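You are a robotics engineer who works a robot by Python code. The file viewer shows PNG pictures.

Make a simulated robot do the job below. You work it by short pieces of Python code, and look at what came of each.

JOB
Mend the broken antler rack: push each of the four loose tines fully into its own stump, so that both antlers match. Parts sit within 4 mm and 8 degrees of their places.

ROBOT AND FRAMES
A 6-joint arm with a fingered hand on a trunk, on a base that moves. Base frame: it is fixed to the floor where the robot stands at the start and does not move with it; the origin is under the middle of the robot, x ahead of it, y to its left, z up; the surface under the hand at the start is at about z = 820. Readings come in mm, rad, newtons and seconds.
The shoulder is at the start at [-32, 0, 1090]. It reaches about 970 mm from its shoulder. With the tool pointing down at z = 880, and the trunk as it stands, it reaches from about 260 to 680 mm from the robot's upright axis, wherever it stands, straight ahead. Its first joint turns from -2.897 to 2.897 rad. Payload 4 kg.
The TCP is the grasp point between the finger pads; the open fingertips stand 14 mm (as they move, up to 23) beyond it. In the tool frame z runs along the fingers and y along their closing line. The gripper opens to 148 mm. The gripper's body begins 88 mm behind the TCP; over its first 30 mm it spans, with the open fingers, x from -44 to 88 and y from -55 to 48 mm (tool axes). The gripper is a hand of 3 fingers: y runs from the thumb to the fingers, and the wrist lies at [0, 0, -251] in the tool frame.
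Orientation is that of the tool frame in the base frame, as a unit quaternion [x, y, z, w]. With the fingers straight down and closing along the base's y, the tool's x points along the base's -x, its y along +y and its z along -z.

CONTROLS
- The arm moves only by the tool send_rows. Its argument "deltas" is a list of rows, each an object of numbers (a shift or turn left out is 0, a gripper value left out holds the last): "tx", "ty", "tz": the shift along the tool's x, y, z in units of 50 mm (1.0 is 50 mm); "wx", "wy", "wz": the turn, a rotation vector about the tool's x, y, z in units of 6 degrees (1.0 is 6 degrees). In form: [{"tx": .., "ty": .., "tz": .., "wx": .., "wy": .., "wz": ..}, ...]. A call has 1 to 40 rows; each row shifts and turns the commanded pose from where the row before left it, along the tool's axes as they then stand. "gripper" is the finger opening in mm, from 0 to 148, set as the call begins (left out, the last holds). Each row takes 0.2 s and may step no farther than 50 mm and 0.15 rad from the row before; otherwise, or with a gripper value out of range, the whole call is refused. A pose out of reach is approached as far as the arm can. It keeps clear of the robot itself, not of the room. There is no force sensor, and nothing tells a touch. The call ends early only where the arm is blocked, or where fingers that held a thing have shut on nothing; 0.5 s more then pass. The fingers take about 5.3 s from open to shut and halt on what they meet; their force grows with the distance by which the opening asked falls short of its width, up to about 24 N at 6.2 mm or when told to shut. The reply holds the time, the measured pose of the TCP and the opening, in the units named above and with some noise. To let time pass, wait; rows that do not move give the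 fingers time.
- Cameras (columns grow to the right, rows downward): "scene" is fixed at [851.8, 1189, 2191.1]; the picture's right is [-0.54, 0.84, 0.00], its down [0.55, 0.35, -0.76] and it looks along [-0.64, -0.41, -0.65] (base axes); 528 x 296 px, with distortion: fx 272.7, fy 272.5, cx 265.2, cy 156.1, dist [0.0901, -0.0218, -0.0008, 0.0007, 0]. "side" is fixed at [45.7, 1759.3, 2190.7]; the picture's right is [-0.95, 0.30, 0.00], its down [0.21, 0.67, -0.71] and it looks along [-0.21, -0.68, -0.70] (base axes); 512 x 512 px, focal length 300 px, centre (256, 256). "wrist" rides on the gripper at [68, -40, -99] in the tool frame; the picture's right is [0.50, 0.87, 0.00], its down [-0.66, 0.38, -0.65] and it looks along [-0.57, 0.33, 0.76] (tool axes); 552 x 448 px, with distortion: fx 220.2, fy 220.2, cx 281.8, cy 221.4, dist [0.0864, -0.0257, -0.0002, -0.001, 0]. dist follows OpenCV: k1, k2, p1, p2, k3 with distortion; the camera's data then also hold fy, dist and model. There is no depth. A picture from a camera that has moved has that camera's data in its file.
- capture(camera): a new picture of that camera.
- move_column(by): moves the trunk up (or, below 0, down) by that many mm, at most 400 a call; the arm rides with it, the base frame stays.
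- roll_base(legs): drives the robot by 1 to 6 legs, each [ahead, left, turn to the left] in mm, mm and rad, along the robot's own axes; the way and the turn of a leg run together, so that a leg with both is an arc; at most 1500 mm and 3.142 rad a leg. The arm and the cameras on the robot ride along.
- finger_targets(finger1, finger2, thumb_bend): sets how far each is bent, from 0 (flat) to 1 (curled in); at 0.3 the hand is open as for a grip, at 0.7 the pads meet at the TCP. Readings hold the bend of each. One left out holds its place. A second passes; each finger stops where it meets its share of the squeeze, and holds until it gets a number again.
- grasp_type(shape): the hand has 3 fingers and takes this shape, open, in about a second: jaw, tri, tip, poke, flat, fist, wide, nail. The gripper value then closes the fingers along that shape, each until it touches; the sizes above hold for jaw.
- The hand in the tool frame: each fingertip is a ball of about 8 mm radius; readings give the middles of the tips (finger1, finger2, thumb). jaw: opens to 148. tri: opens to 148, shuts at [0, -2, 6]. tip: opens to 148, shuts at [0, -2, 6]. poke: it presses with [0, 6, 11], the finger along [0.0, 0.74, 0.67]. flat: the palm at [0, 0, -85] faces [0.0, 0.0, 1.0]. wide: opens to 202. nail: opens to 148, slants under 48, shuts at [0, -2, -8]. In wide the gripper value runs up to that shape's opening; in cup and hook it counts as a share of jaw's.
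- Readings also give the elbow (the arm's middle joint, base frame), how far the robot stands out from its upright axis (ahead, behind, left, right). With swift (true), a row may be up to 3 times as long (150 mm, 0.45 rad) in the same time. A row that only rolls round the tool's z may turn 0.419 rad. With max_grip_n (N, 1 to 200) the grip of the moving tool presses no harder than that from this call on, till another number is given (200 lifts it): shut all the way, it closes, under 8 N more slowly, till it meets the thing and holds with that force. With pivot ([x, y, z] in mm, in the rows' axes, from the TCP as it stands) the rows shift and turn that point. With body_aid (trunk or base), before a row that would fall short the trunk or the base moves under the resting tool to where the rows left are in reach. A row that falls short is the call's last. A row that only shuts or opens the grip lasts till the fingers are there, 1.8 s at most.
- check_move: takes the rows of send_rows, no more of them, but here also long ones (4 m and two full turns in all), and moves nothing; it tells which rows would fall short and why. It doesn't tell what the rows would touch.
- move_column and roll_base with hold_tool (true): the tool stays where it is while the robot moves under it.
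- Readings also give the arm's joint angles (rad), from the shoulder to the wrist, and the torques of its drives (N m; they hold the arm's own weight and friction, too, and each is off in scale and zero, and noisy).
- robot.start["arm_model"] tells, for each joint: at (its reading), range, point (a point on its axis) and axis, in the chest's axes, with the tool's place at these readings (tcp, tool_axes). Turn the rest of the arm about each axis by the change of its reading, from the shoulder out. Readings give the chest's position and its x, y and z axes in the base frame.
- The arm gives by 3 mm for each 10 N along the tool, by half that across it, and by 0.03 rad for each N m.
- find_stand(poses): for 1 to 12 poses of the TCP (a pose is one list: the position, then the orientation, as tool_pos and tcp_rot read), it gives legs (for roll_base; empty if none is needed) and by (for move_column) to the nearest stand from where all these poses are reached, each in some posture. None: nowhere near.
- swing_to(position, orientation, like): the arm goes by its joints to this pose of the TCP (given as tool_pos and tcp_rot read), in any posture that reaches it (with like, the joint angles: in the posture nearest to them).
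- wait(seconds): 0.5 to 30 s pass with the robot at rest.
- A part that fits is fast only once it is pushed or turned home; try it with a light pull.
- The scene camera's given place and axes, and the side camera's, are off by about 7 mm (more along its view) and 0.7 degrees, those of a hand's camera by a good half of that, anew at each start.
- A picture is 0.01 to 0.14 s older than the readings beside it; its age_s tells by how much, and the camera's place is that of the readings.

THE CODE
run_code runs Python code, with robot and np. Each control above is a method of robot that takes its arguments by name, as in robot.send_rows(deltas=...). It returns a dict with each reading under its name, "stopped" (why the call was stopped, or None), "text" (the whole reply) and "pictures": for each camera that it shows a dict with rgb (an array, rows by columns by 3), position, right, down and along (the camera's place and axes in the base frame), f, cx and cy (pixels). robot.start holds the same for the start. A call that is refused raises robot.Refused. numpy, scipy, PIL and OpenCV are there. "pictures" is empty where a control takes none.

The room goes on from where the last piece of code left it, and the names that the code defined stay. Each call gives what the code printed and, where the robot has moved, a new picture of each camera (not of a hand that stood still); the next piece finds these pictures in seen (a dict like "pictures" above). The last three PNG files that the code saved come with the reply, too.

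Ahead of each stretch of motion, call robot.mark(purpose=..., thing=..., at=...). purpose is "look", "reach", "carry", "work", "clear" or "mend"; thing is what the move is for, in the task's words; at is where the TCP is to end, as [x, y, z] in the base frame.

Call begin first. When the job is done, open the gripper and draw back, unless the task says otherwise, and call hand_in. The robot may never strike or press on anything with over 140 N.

Request:
begin()

```text
The code runs in /workdir/runs/start0.
time_s: 0.0
tool_pos: [320.8, -128.9, 1235.7]
tcp_rot: [0.0, 1.0, 0.0, 0.0]
opening: 148.3
shape: jaw
bend: [0.3, 0.3, 0.3]
fingertips: [[70.7, 41.0, 6.6], [-70.8, 40.8, 5.8], [0.3, -82.2, 6.5]]
joint angles: [0.424, -0.175, 0.0, 1.646, 0.066, 1.522, -1.993]
joint torques: [0.76, -8.46, -0.08, -7.56, -0.08, -0.04, 0.03]
elbow: [2.0, 6.7, 1466.3]
trunk travel left (down, up): [-242.0, 75.0]
robot x, y, heading: [4.0, -2.8, 0.001]
stands out: [403.0, 296.0, 354.0, 260.0]
chest position: [-61.9, -0.7, 1094.0]
chest axes: [[0.9872, 0.0, -0.1596], [0.0, 1.0, 0.0], [0.1596, 0.0, 0.9872]]
at 0 s; pictures: scene, wrist, side
```

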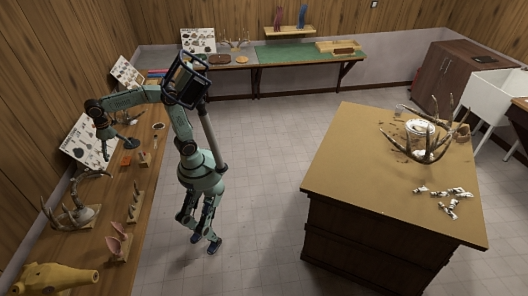

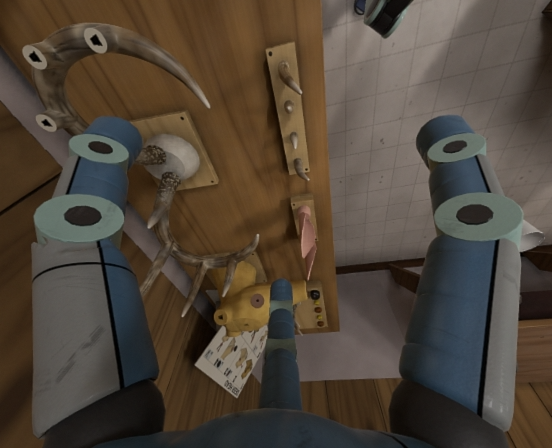

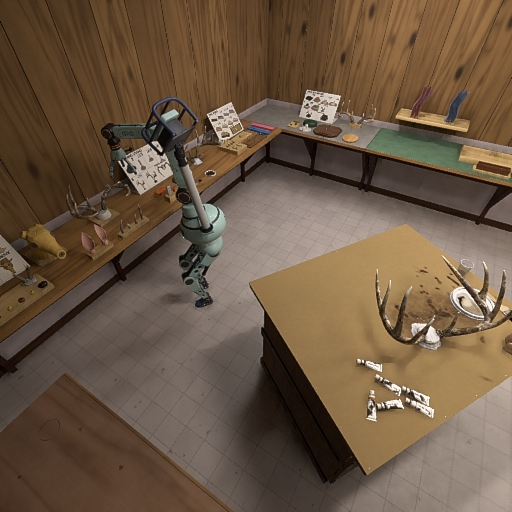

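```python
import cv2, json
from PIL import Image
s=robot.start
print(s.keys())
print(s['arm_model'])
for k,p in s['pictures'].items():
    print(k,{a:(b if a!='rgb' else b.shape) for a,b in p.items()})
def save(rgb,name,box=None,z=3):
    im=Image.fromarray(np.asarray(rgb).astype(np.uint8))
    if box: im=im.crop(box)
    im=im.resize((int(im.width*z),int(im.height*z)),Image.BICUBIC); im.save(name)
save(s['pictures']['wrist']['rgb'],'w.png',(0,0,380,340),4)
save(s['pictures']['scene']['rgb'],'s.png',(20,90,200,280),6)
save(s['pictures']['side']['rgb'],'d.png',(30,110,220,280),6)
```

```text
dict_keys(['stopped', 'text', 'time_s', 'tool_pos', 'tcp_rot', 'opening', 'shape', 'bend', 'fingertips', 'joint angles', 'joint torques', 'elbow', 'trunk travel left (down, up)', 'robot x, y, heading', 'stands out', 'chest position', 'chest axes', 'pictures', 'arm_model'])
{'at': [0.42412, -0.17383, 0.0, 1.64654, 0.0658, 1.52245, -1.99352], 'range': [[-2.86234, 2.86234], [-1.46608, 2.05949], [0.0, 0.0], [0.03491, 2.56563], [-2.86234, 2.86234], [-2.00713, 2.00713], [-3.00197, 3.00197]], 'point': [[30.0, 0.0, -167.5], [30.0, 0.0, 0.0], [12.3, 8.0, 110.6], [5.1, 11.2, 375.3], [102.1, -32.5, 424.0], [315.2, -128.8, 447.0], [326.4, -128.8, 377.9]], 'axis': [[0.0, 0.0, -1.0], [0.4115, 0.9114, 0.0], [0.0, 0.0, 0.0], [0.4115, 0.9114, 0.0], [0.907, -0.4096, 0.0979], [0.4048, 0.9121, 0.0654], [0.1598, -0.0001, -0.9871]], 'slides': [False, False, False, False, False, False, False], 'tcp': [355.3, -128.8, 199.5], 'tool_axes': [[-0.9871, -0.0001, -0.1598], [-0.0001, 1.0, -0.0001], [0.1598, -0.0001, -0.9871]]}
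scene {'position': array([ 851.8, 1189. , 2191.1]), 'right': array([-0.54  ,  0.8417,  0.    ]), 'down': array([ 0.5471,  0.351 , -0.7599]), 'along': array([-0.6396, -0.4104, -0.65  ]), 'f': 272.7, 'cx': 265.2, 'cy': 156.1, 'fy': 272.5, 'dist': array([ 0.0901, -0.0218, -0.0008,  0.0007,  0.    ]), 'model': 'radial', 'age_s': 0.026, 'rgb': (296, 528, 3)}
wrist {'position': array([ 252.7, -166.1, 1334.5]), 'right': array([-4.997e-01,  8.662e-01,  1.000e-04]), 'down': array([0.6545, 0.3775, 0.6551]), 'along': array([ 0.5674,  0.3274, -0.7555]), 'f': 220.2, 'cx': 281.8, 'cy': 221.4, 'fy': 220.2, 'dist': array([ 0.0864, -0.0257, -0.0002, -0.001 ,  0.    ]), 'model': 'radial', 'age_s': 0.041, 'rgb': (448, 552, 3)}
side {'position': array([  45.7, 1759.3, 2190.7]), 'right': array([-0.9538,  0.3003,  0.    ]), 'down': array([ 0.2107,  0.6693, -0.7125]), 'along': array([-0.214 , -0.6796, -0.7017]), 'f': 299.6, 'cx': 256.0, 'cy': 256.0, 'age_s': 0.019, 'rgb': (512, 512, 3)}
at 0 s; pictures: w.png, s.png, d.png
```

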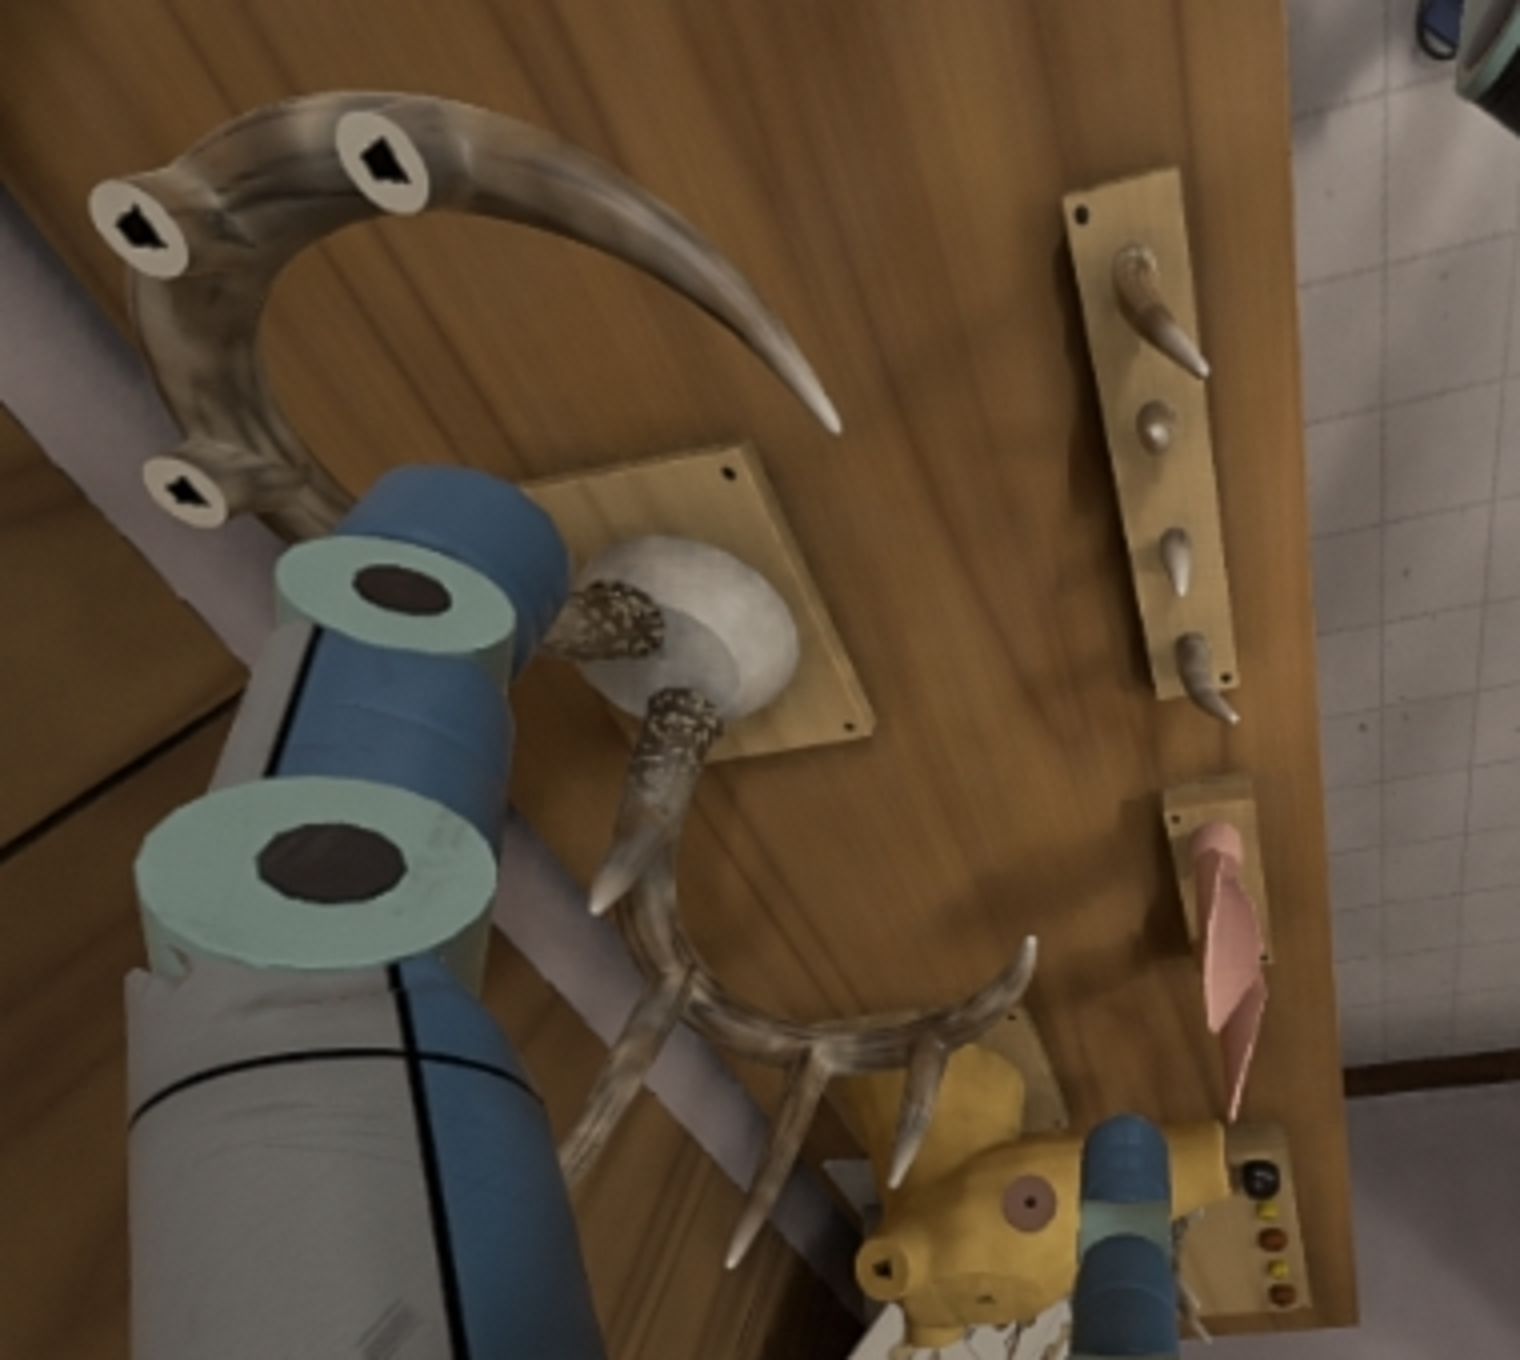

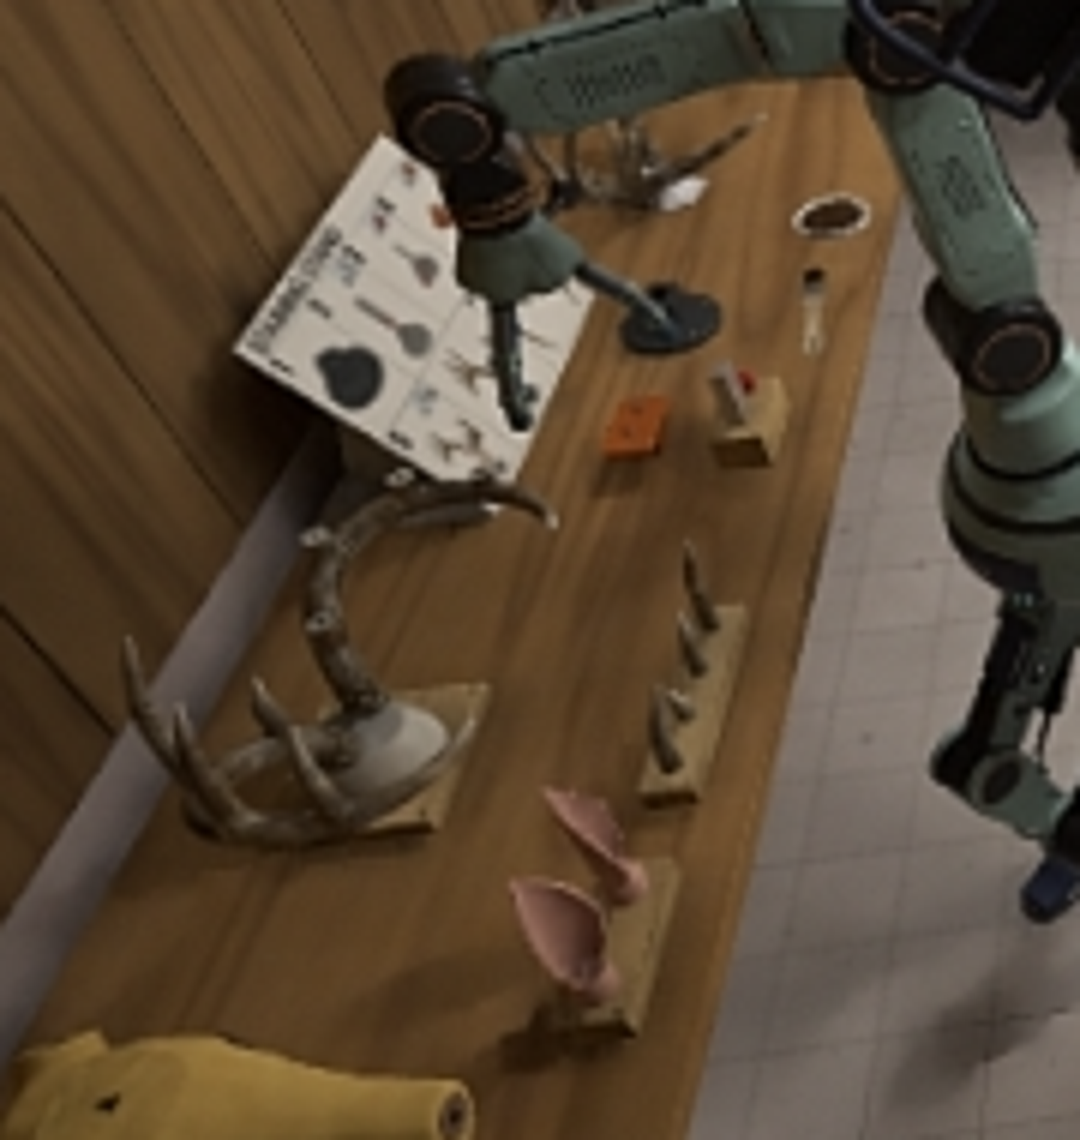

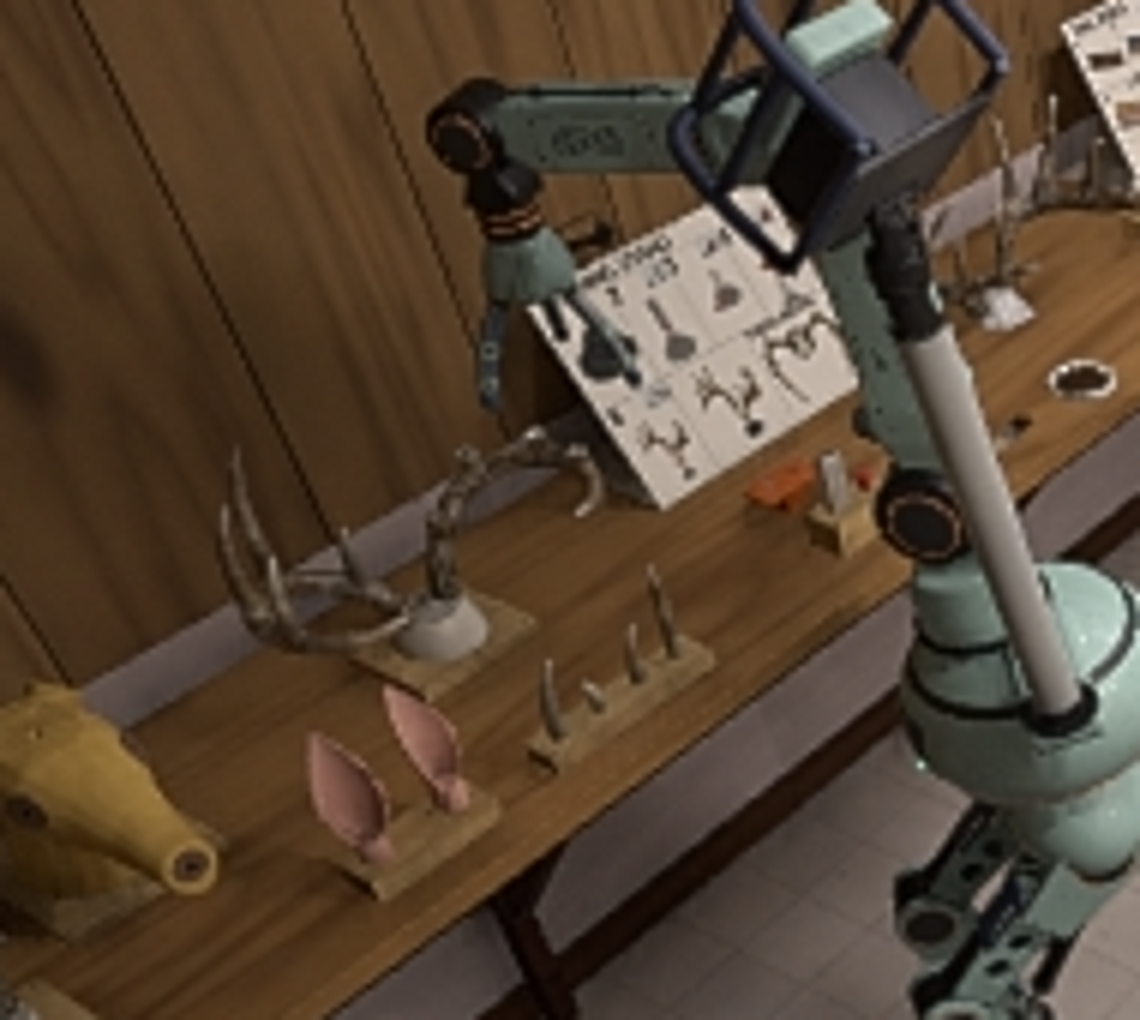

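```python
from scipy.spatial.transform import Rotation as Rot
from scipy.optimize import least_squares
np.set_printoptions(precision=3,suppress=True,linewidth=160)
def cap(cam,n=6):
    ps=[robot.capture(camera=cam) for i in range(n)]
    pics=[p['pictures'][cam] for p in ps]
    out=dict(pics[-1])
    out['rgb']=np.mean([p['rgb'].astype(float) for p in pics],0)
    for k in ['position','right','down','along']:
        out[k]=np.mean([p[k] for p in pics],0)
    out['pos_sd']=np.std([p['position'] for p in pics],0)
    out['last']={k:v for k,v in ps[-1].items() if k!='pictures'}
    return out
W0=cap('wrist',10); S0=cap('scene',10); D0=cap('side',10)
print(W0['pos_sd'],W0['last'])
def Kd(p):
    K=np.array([[p['f'],0,p['cx']],[0,p.get('fy',p['f']),p['cy']],[0,0,1.]])
    d=np.array(p.get('dist',np.zeros(5)),float)
    return K,d
def Rc(p):
    M=np.array([p['right'],p['down'],p['along']]).T
    u,_,v=np.linalg.svd(M); return u@v
def ray(p,uv):
    K,d=Kd(p)
    x=cv2.undistortPointsIter(np.array([[uv]],float),K,d,None,None,(3,50,1e-9))[0,0]
    r=Rc(p)@np.array([x[0],x[1],1]); return np.array(p['position']),r/np.linalg.norm(r)
def proj(p,X):
    K,d=Kd(p); X=np.atleast_2d(np.array(X,float))
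    c=(X-p['position'])@Rc(p)
    return cv2.projectPoints(c,np.zeros(3),np.zeros(3),K,d)[0][:,0]
def onz(p,uv,z):
    o,r=ray(p,uv); return o+r*(z-o[2])/r[2]
def tri(obs):
    A=np.zeros((3,3));b=np.zeros(3)
    for p,uv in obs:
        o,r=ray(p,uv);M=np.eye(3)-np.outer(r,r);A+=M;b+=M@o
    X=np.linalg.solve(A,b)
    f=lambda X:np.concatenate([proj(p,X)[0]-uv for p,uv in obs])
    r=least_squares(f,X); return r.x,r.fun
def save(rgb,name,box=None,z=3,gam=1.0,grid=0):
    a=np.asarray(rgb).astype(np.float32)
    if box is None: box=(0,0,a.shape[1],a.shape[0])
    a=a[box[1]:box[3],box[0]:box[2]]
    a=cv2.resize(a,None,fx=z,fy=z,interpolation=cv2.INTER_CUBIC)
    a=(255*(np.clip(a,0,255)/255)**gam).astype(np.uint8).copy()
    if grid:
        for x in range(-(-box[0]//grid)*grid,box[2],grid):
            X=int((x-box[0]+.5)*z); cv2.line(a,(X,0),(X,8),(0,255,255),1); cv2.putText(a,str(x),(X-12,20),0,0.4,(0,255,255),1)
            for y in range(-(-box[1]//grid)*grid,box[3],grid):
                Y=int((y-box[1]+.5)*z); cv2.circle(a,(X,Y),1,(0,255,255),-1)
        for y in range(-(-box[1]//grid)*grid,box[3],grid):
            Y=int((y-box[1]+.5)*z); cv2.line(a,(0,Y),(8,Y),(0,255,255),1); cv2.putText(a,str(y),(10,Y+4),0,0.4,(0,255,255),1)
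    if name: Image.fromarray(a).save(name)
    return a
save(W0['rgb'],'w.png',(250,30,330,190),8,0.7,10)
save(S0['rgb'],'s.png',(30,155,160,245),10,0.7,10)
save(D0['rgb'],'d.png',(55,170,160,250),12,0.7,10)
```

```text
[0. 0. 0.] {'stopped': None, 'text': 'taken', 'taken': ''}
at 0 s; pictures: w.png, s.png, d.png
```

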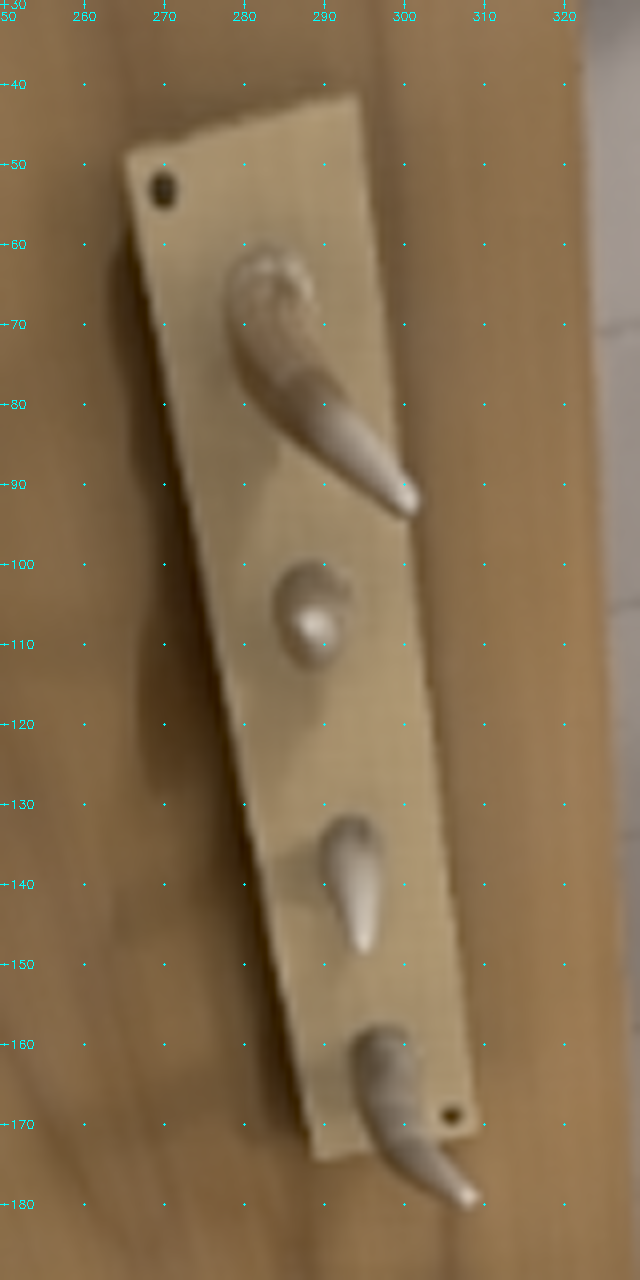

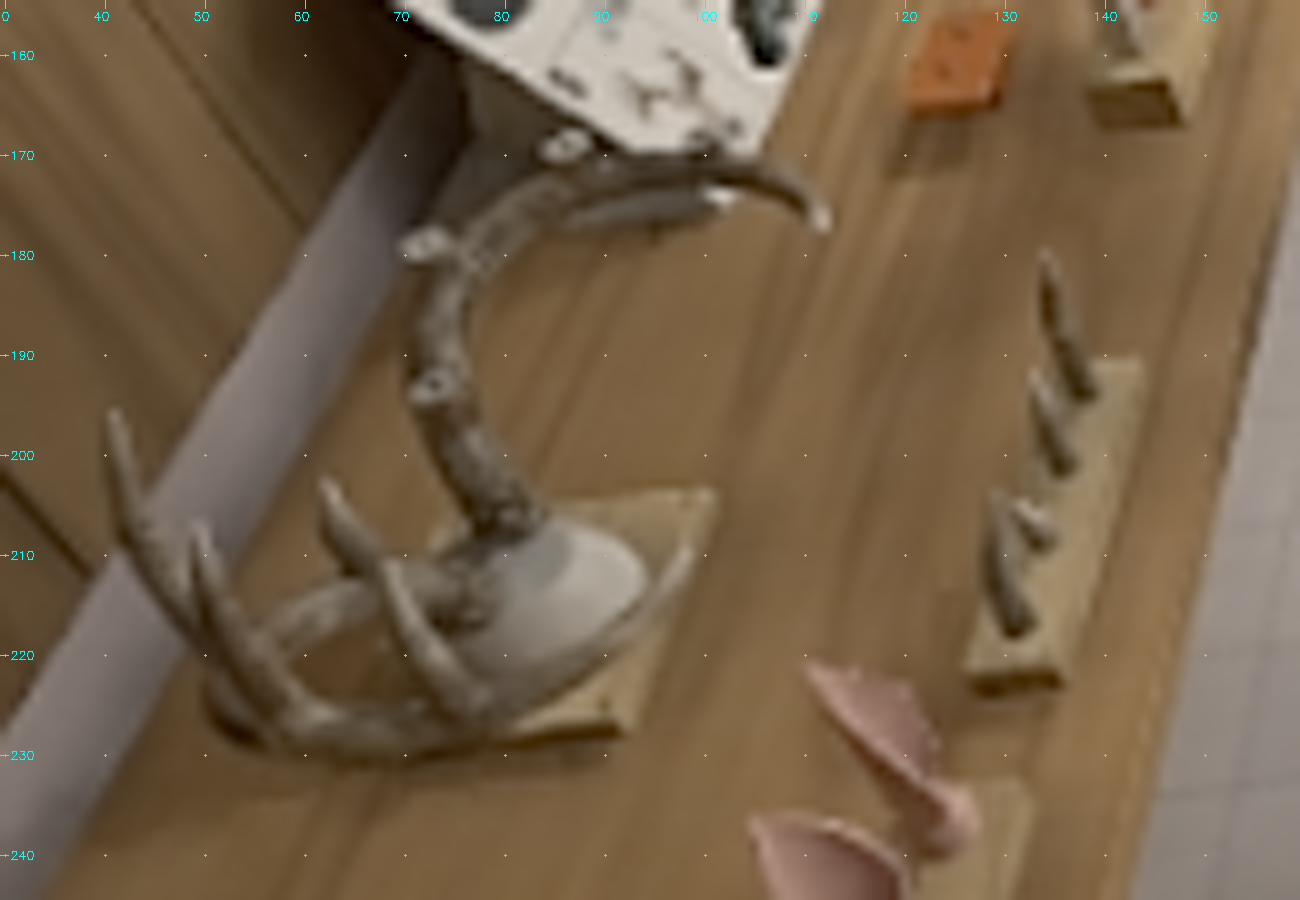

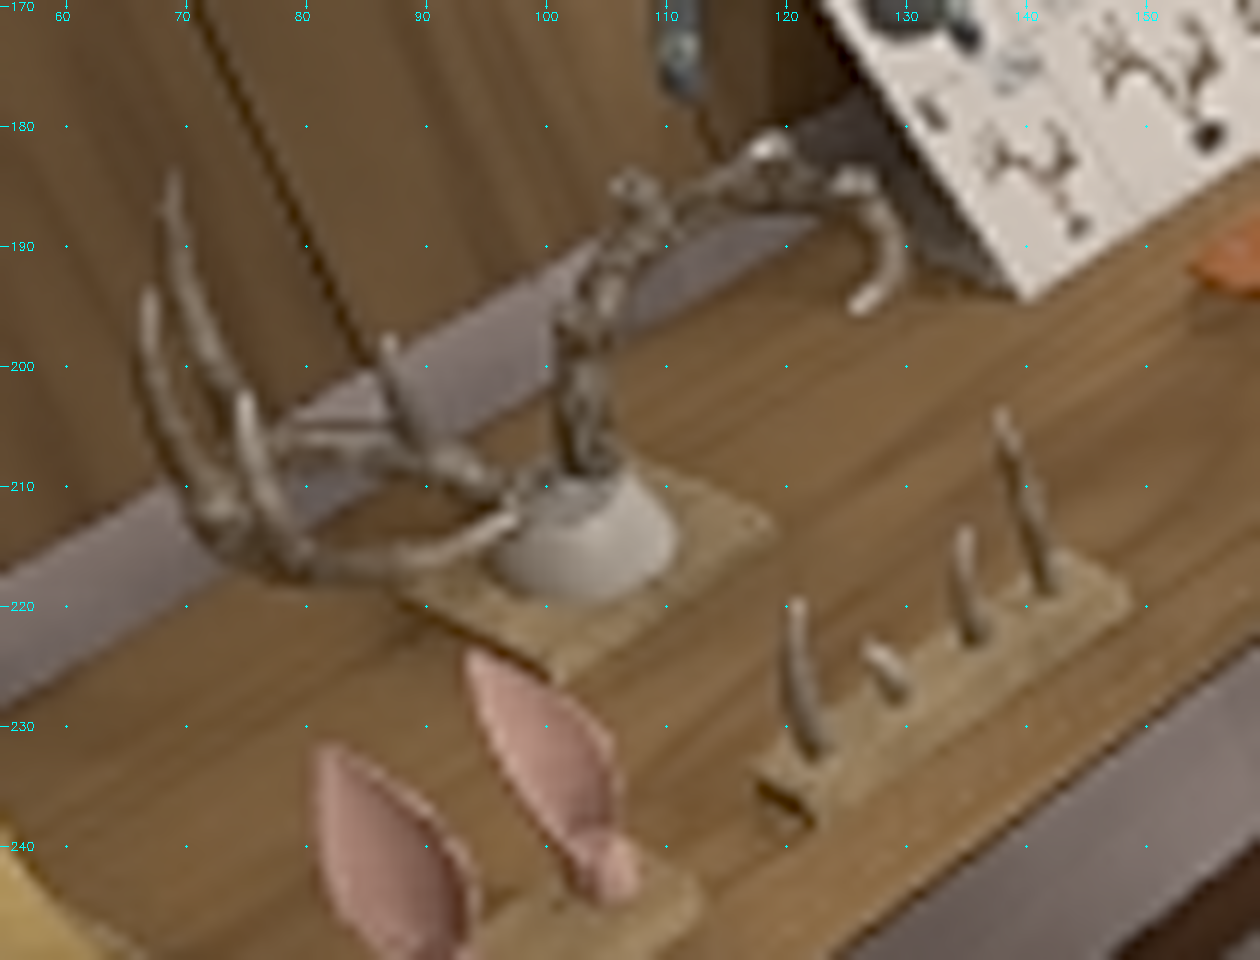

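```python
pts={
's4':[(W0,(95,40)),(D0,(125.5,184.5))],
's3':[(W0,(34,56.8)),(S0,(86,169)),(D0,(118.5,181.7))],
's2':[(W0,(45.5,122.3)),(S0,(72.2,179)),(D0,(107,185))],
's1':[(S0,(73,193)),(D0,(103,196))],
'btipR':[(W0,(209,107.5)),(S0,(111.7,177)),(D0,(126,195.2))],
'btipL':[(W0,(257.5,234)),(S0,(98.3,209.5)),(D0,(97.5,212.3))],
'L1':[(W0,(148.8,227.5)),(S0,(62.3,202.7)),(D0,(86.8,197.7))],
'L2':[(S0,(41,195.7)),(D0,(69,184))],
'L3':[(W0,(182.3,315.8)),(S0,(49.5,206.8)),(D0,(67,193.7))],
'L4':[(W0,(223.8,295.8)),(S0,(68.2,210.5)),(D0,(75,202.3))],
'At':[(W0,(300.5,92.3)),(S0,(134,179.7)),(D0,(138,203.7))],
'Bt':[(W0,(288.6,107.5)),(S0,(133,191.5)),(D0,(135,213.5))],
'Ct':[(W0,(295,147.7)),(S0,(131.2,205)),(D0,(127,223.2))],
'Dt':[(W0,(308.2,179.2)),(S0,(129.6,203.8)),(D0,(121,219.5))],
'Ab':[(W0,(283.5,66)),(S0,(138,193.5)),(D0,(141.7,218.3))],
'Bb':[(W0,(288.6,104.5)),(S0,(135.8,201)),(D0,(135.7,222.5))],
'Cb':[(W0,(293.5,135.5)),(S0,(134,208.5)),(D0,(129.2,227.2))],
'Db':[(W0,(297.6,161.5)),(S0,(131.3,217)),(D0,(122.5,232))],
}
P={}
for k,o in pts.items():
    P[k],r=tri(o);print(k,P[k].round(1),r.round(1))
save(W0['rgb'],'w.png',(10,15,130,140),9,0.7,10)
```

```text
s4 [ 356.2 -312.3 1051.1] [-0.2  0.2  2.   0.3]
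s3 [ 402.2 -363.8 1050. ] [-0.1  0.3 -0.5 -0.1  2.3  0.6]
s2 [ 485.6 -371.5 1032.3] [-0.1  0.3 -0.7 -0.   2.5  0.7]
s1 [ 534.8 -290.7 1006.5] [ 0.   0.1  0.  -0.1]
btipR [ 363.3 -204.9 1033. ] [ 0.3 -0.  -1.7  0.1  1.3 -0.1]
btipL [ 539.6  -55.7 1023.2] [ 0.   0.4 -1.2  0.   2.1  0.8]
L1 [ 611.1 -235.6 1034.6] [-0.1  0.5 -0.7  0.3  2.5  0.8]
L2 [ 666.9 -163.5 1194.1] [-0.1 -0.5 -0.1  0.7]
L3 [ 677.6 -124.2 1142.2] [-0.3  0.7 -0.6  0.7  2.9  1.7]
L4 [ 639.2  -69.9 1109. ] [-0.3  0.7 -0.5  0.7  2.8  1.2]
At [ 296.9 -112.1 1004.2] [ 0.3 -0.1 -1.9  0.   0.9  0.5]
Bt [ 333.1 -106.1  936.2] [ 0.4 -0.  -2.   0.2  1.2  0.3]
Ct [393.7 -53.6 905.9] [ 0.4  0.  -1.7  0.3  1.5  0.1]
Dt [413.1 -14.9 965.2] [ 0.3  0.1 -2.1 -0.1  1.8  0.8]
Ab [ 298.3 -135.8  867. ] [ 0.2  0.2 -1.7  0.2  2.1  0. ]
Bb [343.5 -98.  865.2] [ 0.2  0.1 -1.7  0.1  1.8  0.3]
Cb [387.5 -59.  863.8] [ 0.3  0.1 -2.   0.2  2.   0.2]
Db [432.9 -19.7 861.8] [ 0.2  0.3 -1.6  0.1  2.   0.4]
at 0 s; pictures: w.png
```

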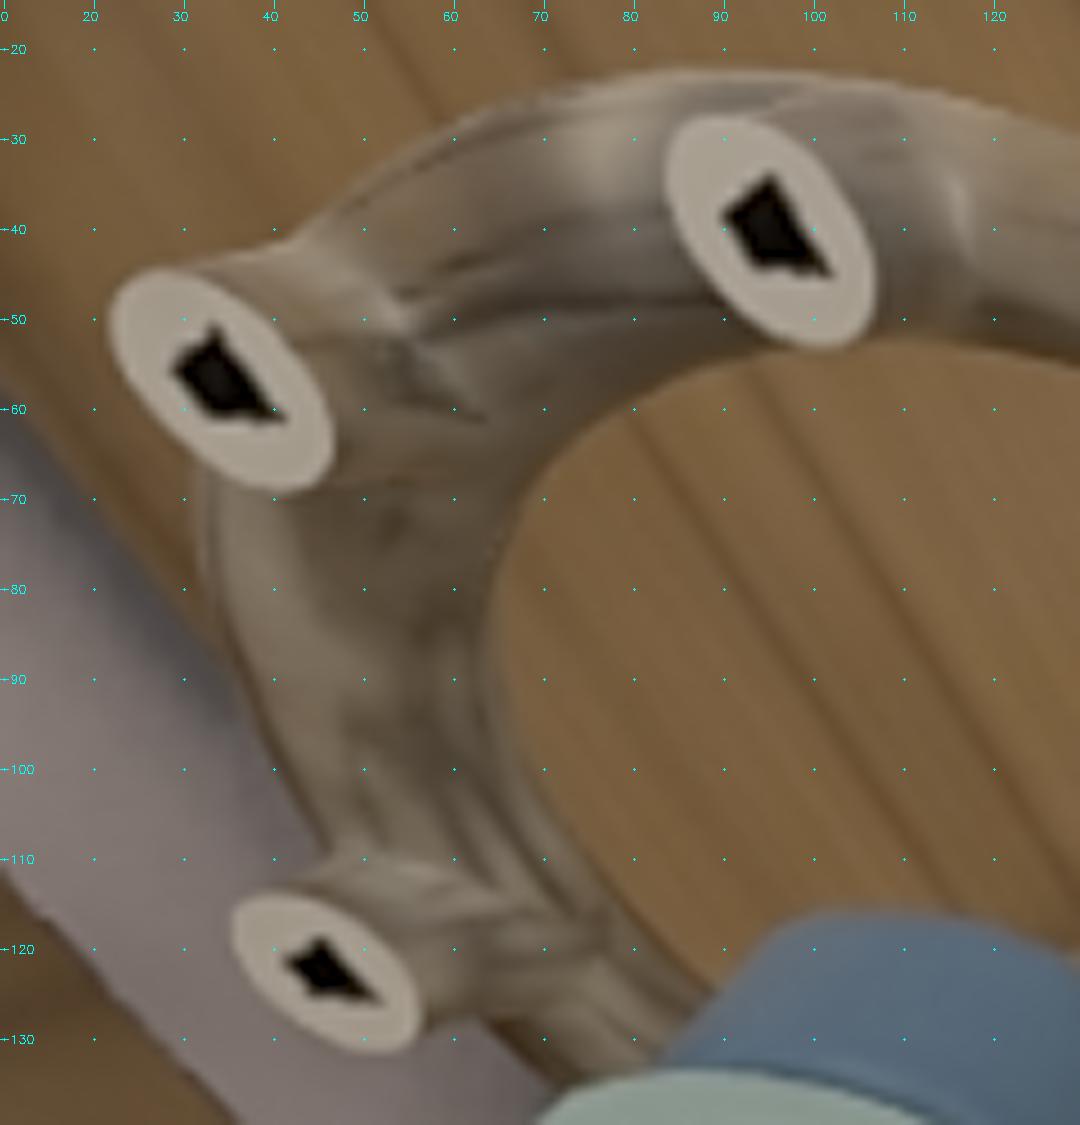

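```python
def rect(p,C,half=20,res=0.1,u=np.array([1.,0,0]),v=np.array([0,1.,0]),gam=0.8):
    n=int(2*half/res); a=(np.arange(n)+.5)*res-half
    U,V=np.meshgrid(a,-a)
    X=np.array(C)+U.reshape(-1,1)*u+V.reshape(-1,1)*v
    uv=proj(p,X).astype(np.float32).reshape(n,n,2)
    im=cv2.remap(p['rgb'].astype(np.float32),uv[...,0],uv[...,1],cv2.INTER_CUBIC)
    return (255*(np.clip(im,0,255)/255)**gam).astype(np.uint8)
Image.fromarray(np.hstack([rect(W0,P[k]) for k in ['s4','s3','s2']])).save('a.png')
Image.fromarray(rect(W0,[480,-180,860],300,0.5)).save('b.png')
Image.fromarray(rect(W0,[480,-180,1040],300,0.5)).save('c.png')
```

```text
at 0 s; pictures: a.png, b.png, c.png
```

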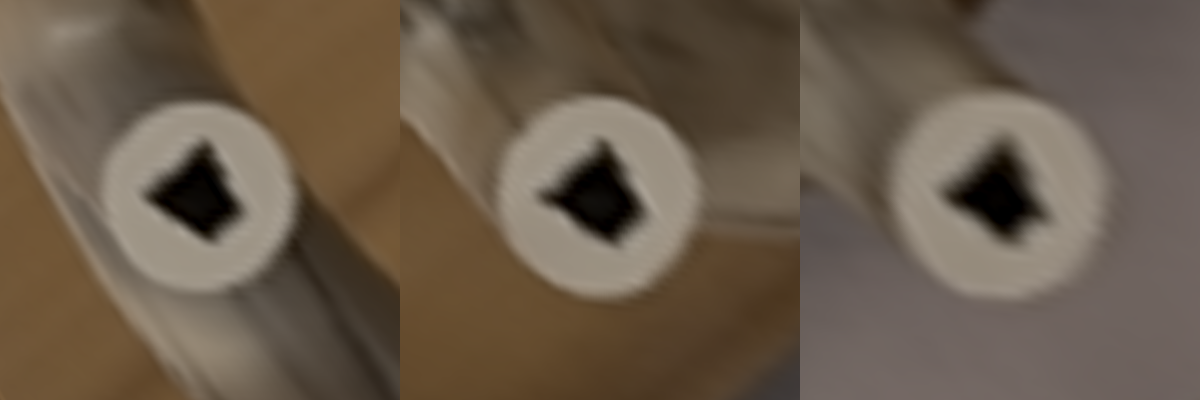

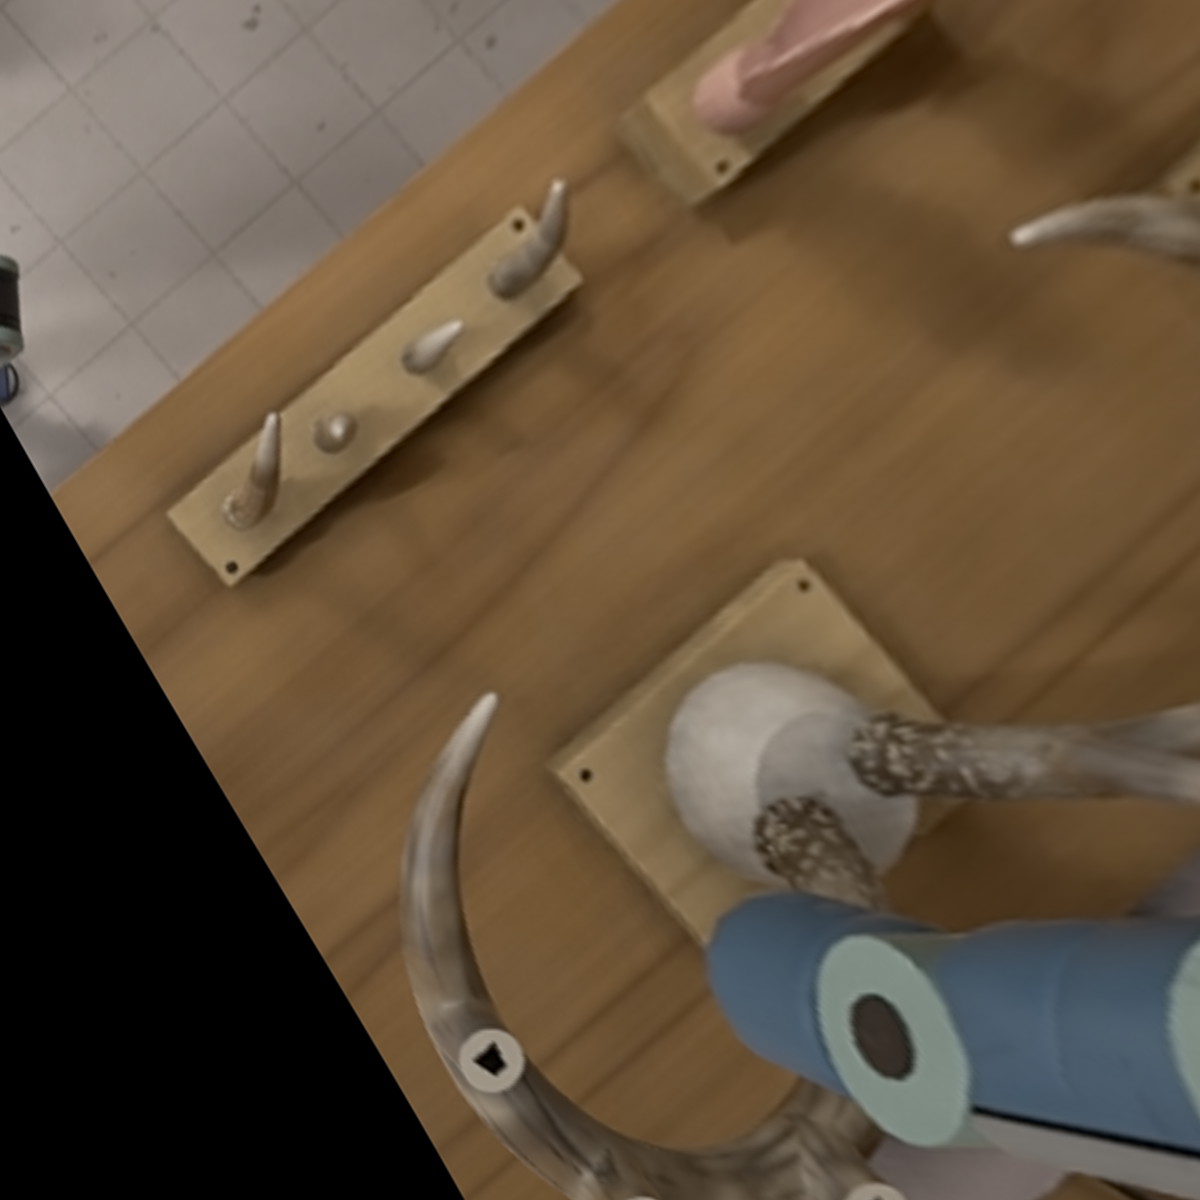

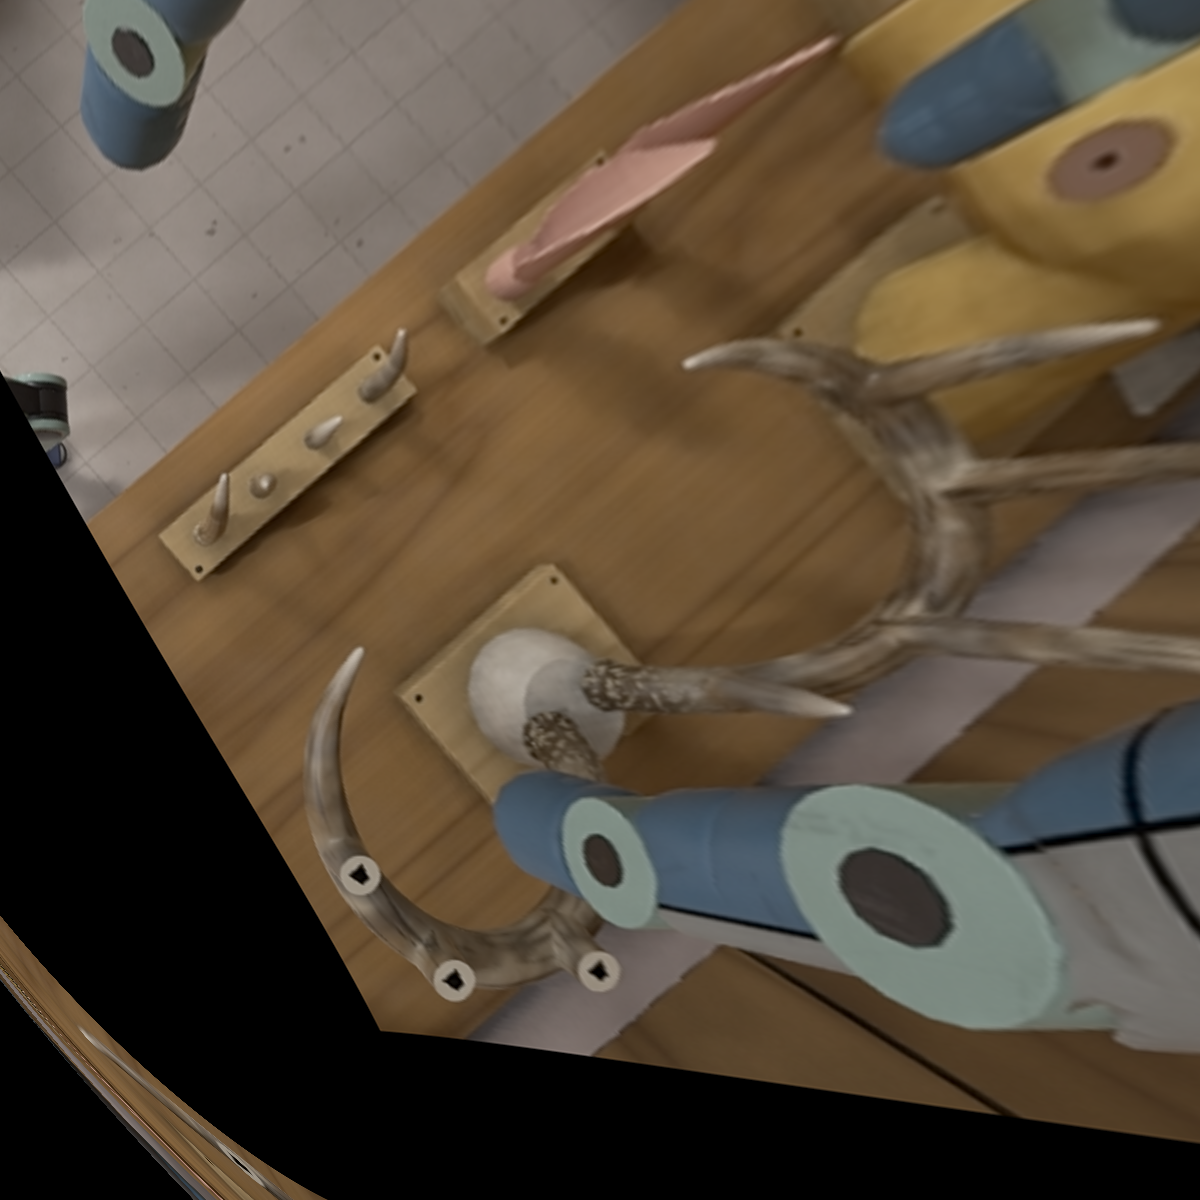

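```python
from scipy.interpolate import CubicSpline, PchipInterpolator
from scipy.spatial.transform import Slerp
R0=Rot.from_quat([0,1,0,0])
def RY(deg,tilt=(0,0)): return Rot.from_rotvec(np.radians([tilt[0],tilt[1],0]))*Rot.from_euler('z',deg,degrees=True)*R0
cmd={'p':np.array(s['tool_pos'],float),'R':Rot.from_quat(s['tcp_rot'])}
last=s
def mkrows(wps,step=35,astep=0.125,nmin=2):
    # wps: list of (pos,Rot); smooth path with eased ends
    Ps=np.array([cmd['p']]+[np.array(w[0],float) for w in wps]); Rs=Rot.concatenate([cmd['R']]+[w[1] for w in wps])
    seg=[max(np.linalg.norm(Ps[i+1]-Ps[i])/step,(Rs[i].inv()*Rs[i+1]).magnitude()/astep,1e-3) for i in range(len(wps))]
    T=np.r_[0,np.cumsum(seg)]; f=PchipInterpolator(T,Ps); sl=Slerp(T,Rs)
    n=max(nmin,int(np.ceil(T[-1]))+1)
    w=np.ones(n)
    if n>=3: w[0]=w[-1]=0.5
    ts=np.minimum(np.cumsum(w)/w.sum()*T[-1],T[-1])
    rows=[];p=Ps[0];R=Rs[0]
    for t in ts:
        p2=f(t);R2=sl(t)
        d=R.inv().apply(p2-p)/50; a=np.degrees((R.inv()*R2).as_rotvec())/6
        rows.append(dict(tx=float(d[0]),ty=float(d[1]),tz=float(d[2]),wx=float(a[0]),wy=float(a[1]),wz=float(a[2])))
        p,R=p2,R2
    return rows,p,R
def show(r):
    R=Rot.from_quat(r['tcp_rot'])
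    print('t',r['time_s'],'stopped',r['stopped'],'pos',r['tool_pos'],'err',(np.array(r['tool_pos'])-cmd['p']).round(2),'rerr',np.degrees((R*cmd['R'].inv()).as_rotvec()).round(2),'open',r['opening'])
    print('  tips',np.array(r['fingertips']).tolist(),'\n  q',r['joint angles'],'tau',r['joint torques'],'chest',r['chest position'],r['robot x, y, heading'])
LOG=[]
def go(wps,gripper=None,step=35,astep=0.125,nmin=2,**kw):
    global last
    rows,p,R=mkrows(wps,step,astep,nmin)
    if gripper is not None: kw['gripper']=gripper
    r=robot.send_rows(deltas=rows,**kw)
    cmd['p']=p;cmd['R']=R;last=r;show(r); LOG.append(({k:v for k,v in r.items() if k!='pictures'},p.copy(),R))
    if r['stopped']: print(r['text'])
    return r
def chk(wps):
    rows,p,R=mkrows(wps,45,0.14); print(robot.check_move(deltas=rows)['text'])
V={}
def snap(name,n=8):
    p=cap('wrist',n); p['rd']={k:v for k,v in last.items() if k!='pictures'}; p['cmd']=(cmd['p'].copy(),cmd['R']); V[name]=p
    R=Rot.from_quat(last['tcp_rot'])
    print(name,'cam in tool',R.inv().apply(p['position']-last['tool_pos']))
    return p
W0['rd']={k:v for k,v in s.items() if k!='pictures'};V['0']=W0
chk([([428,-19,1010],RY(-45)),([431,-19,890],RY(-45)),([431,-19,1100],RY(-45)),([402,-364,1130],RY(-171))])
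chk([([486,-372,1150],RY(-120)),([486,-372,1080],RY(-120)),([535,-300,1000],RY(-120))])
robot.mark(purpose='reach',thing='loose tine (second longest)',at=[431,-19,892])
r=go([([395,-45,1150],RY(-30))],gripper=90)
p=snap('1'); save(p['rgb'],'w.png',None,2.5,0.75,20)
```

```text
every row is in reach
fingertips at the last pose, as now bent (base frame): [[479.0, -393.0, 1123.0], [339.0, -416.0, 1123.0], [389.0, -283.0, 1123.0]]
every row is in reach
fingertips at the last pose, as now bent (base frame): [[606.0, -259.0, 993.0], [535.0, -382.0, 993.0], [464.0, -259.0, 993.0]]
t 1.7 stopped None pos [397.5, -46.2, 1147.8] err [ 2.5 -1.2 -2.2] rerr [-0.33  0.09  0.09] open 89.8
  tips [[44.4, 25.7, 5.9], [-45.5, 25.0, 6.2], [0.7, -54.5, 6.1]] 
  q [0.119, -0.021, 0.0, 1.709, 0.014, 1.297, -1.169] tau [0.74, -11.9, -0.05, -7.28, 0.01, -0.09, 0.01] chest [-62.1, -0.7, 1094.0] [4.0, -2.8, 0.001]
1 cam in tool [ 68.738 -39.047 -99.082]
at 2 s; pictures: scene, wrist, side, w.png
```

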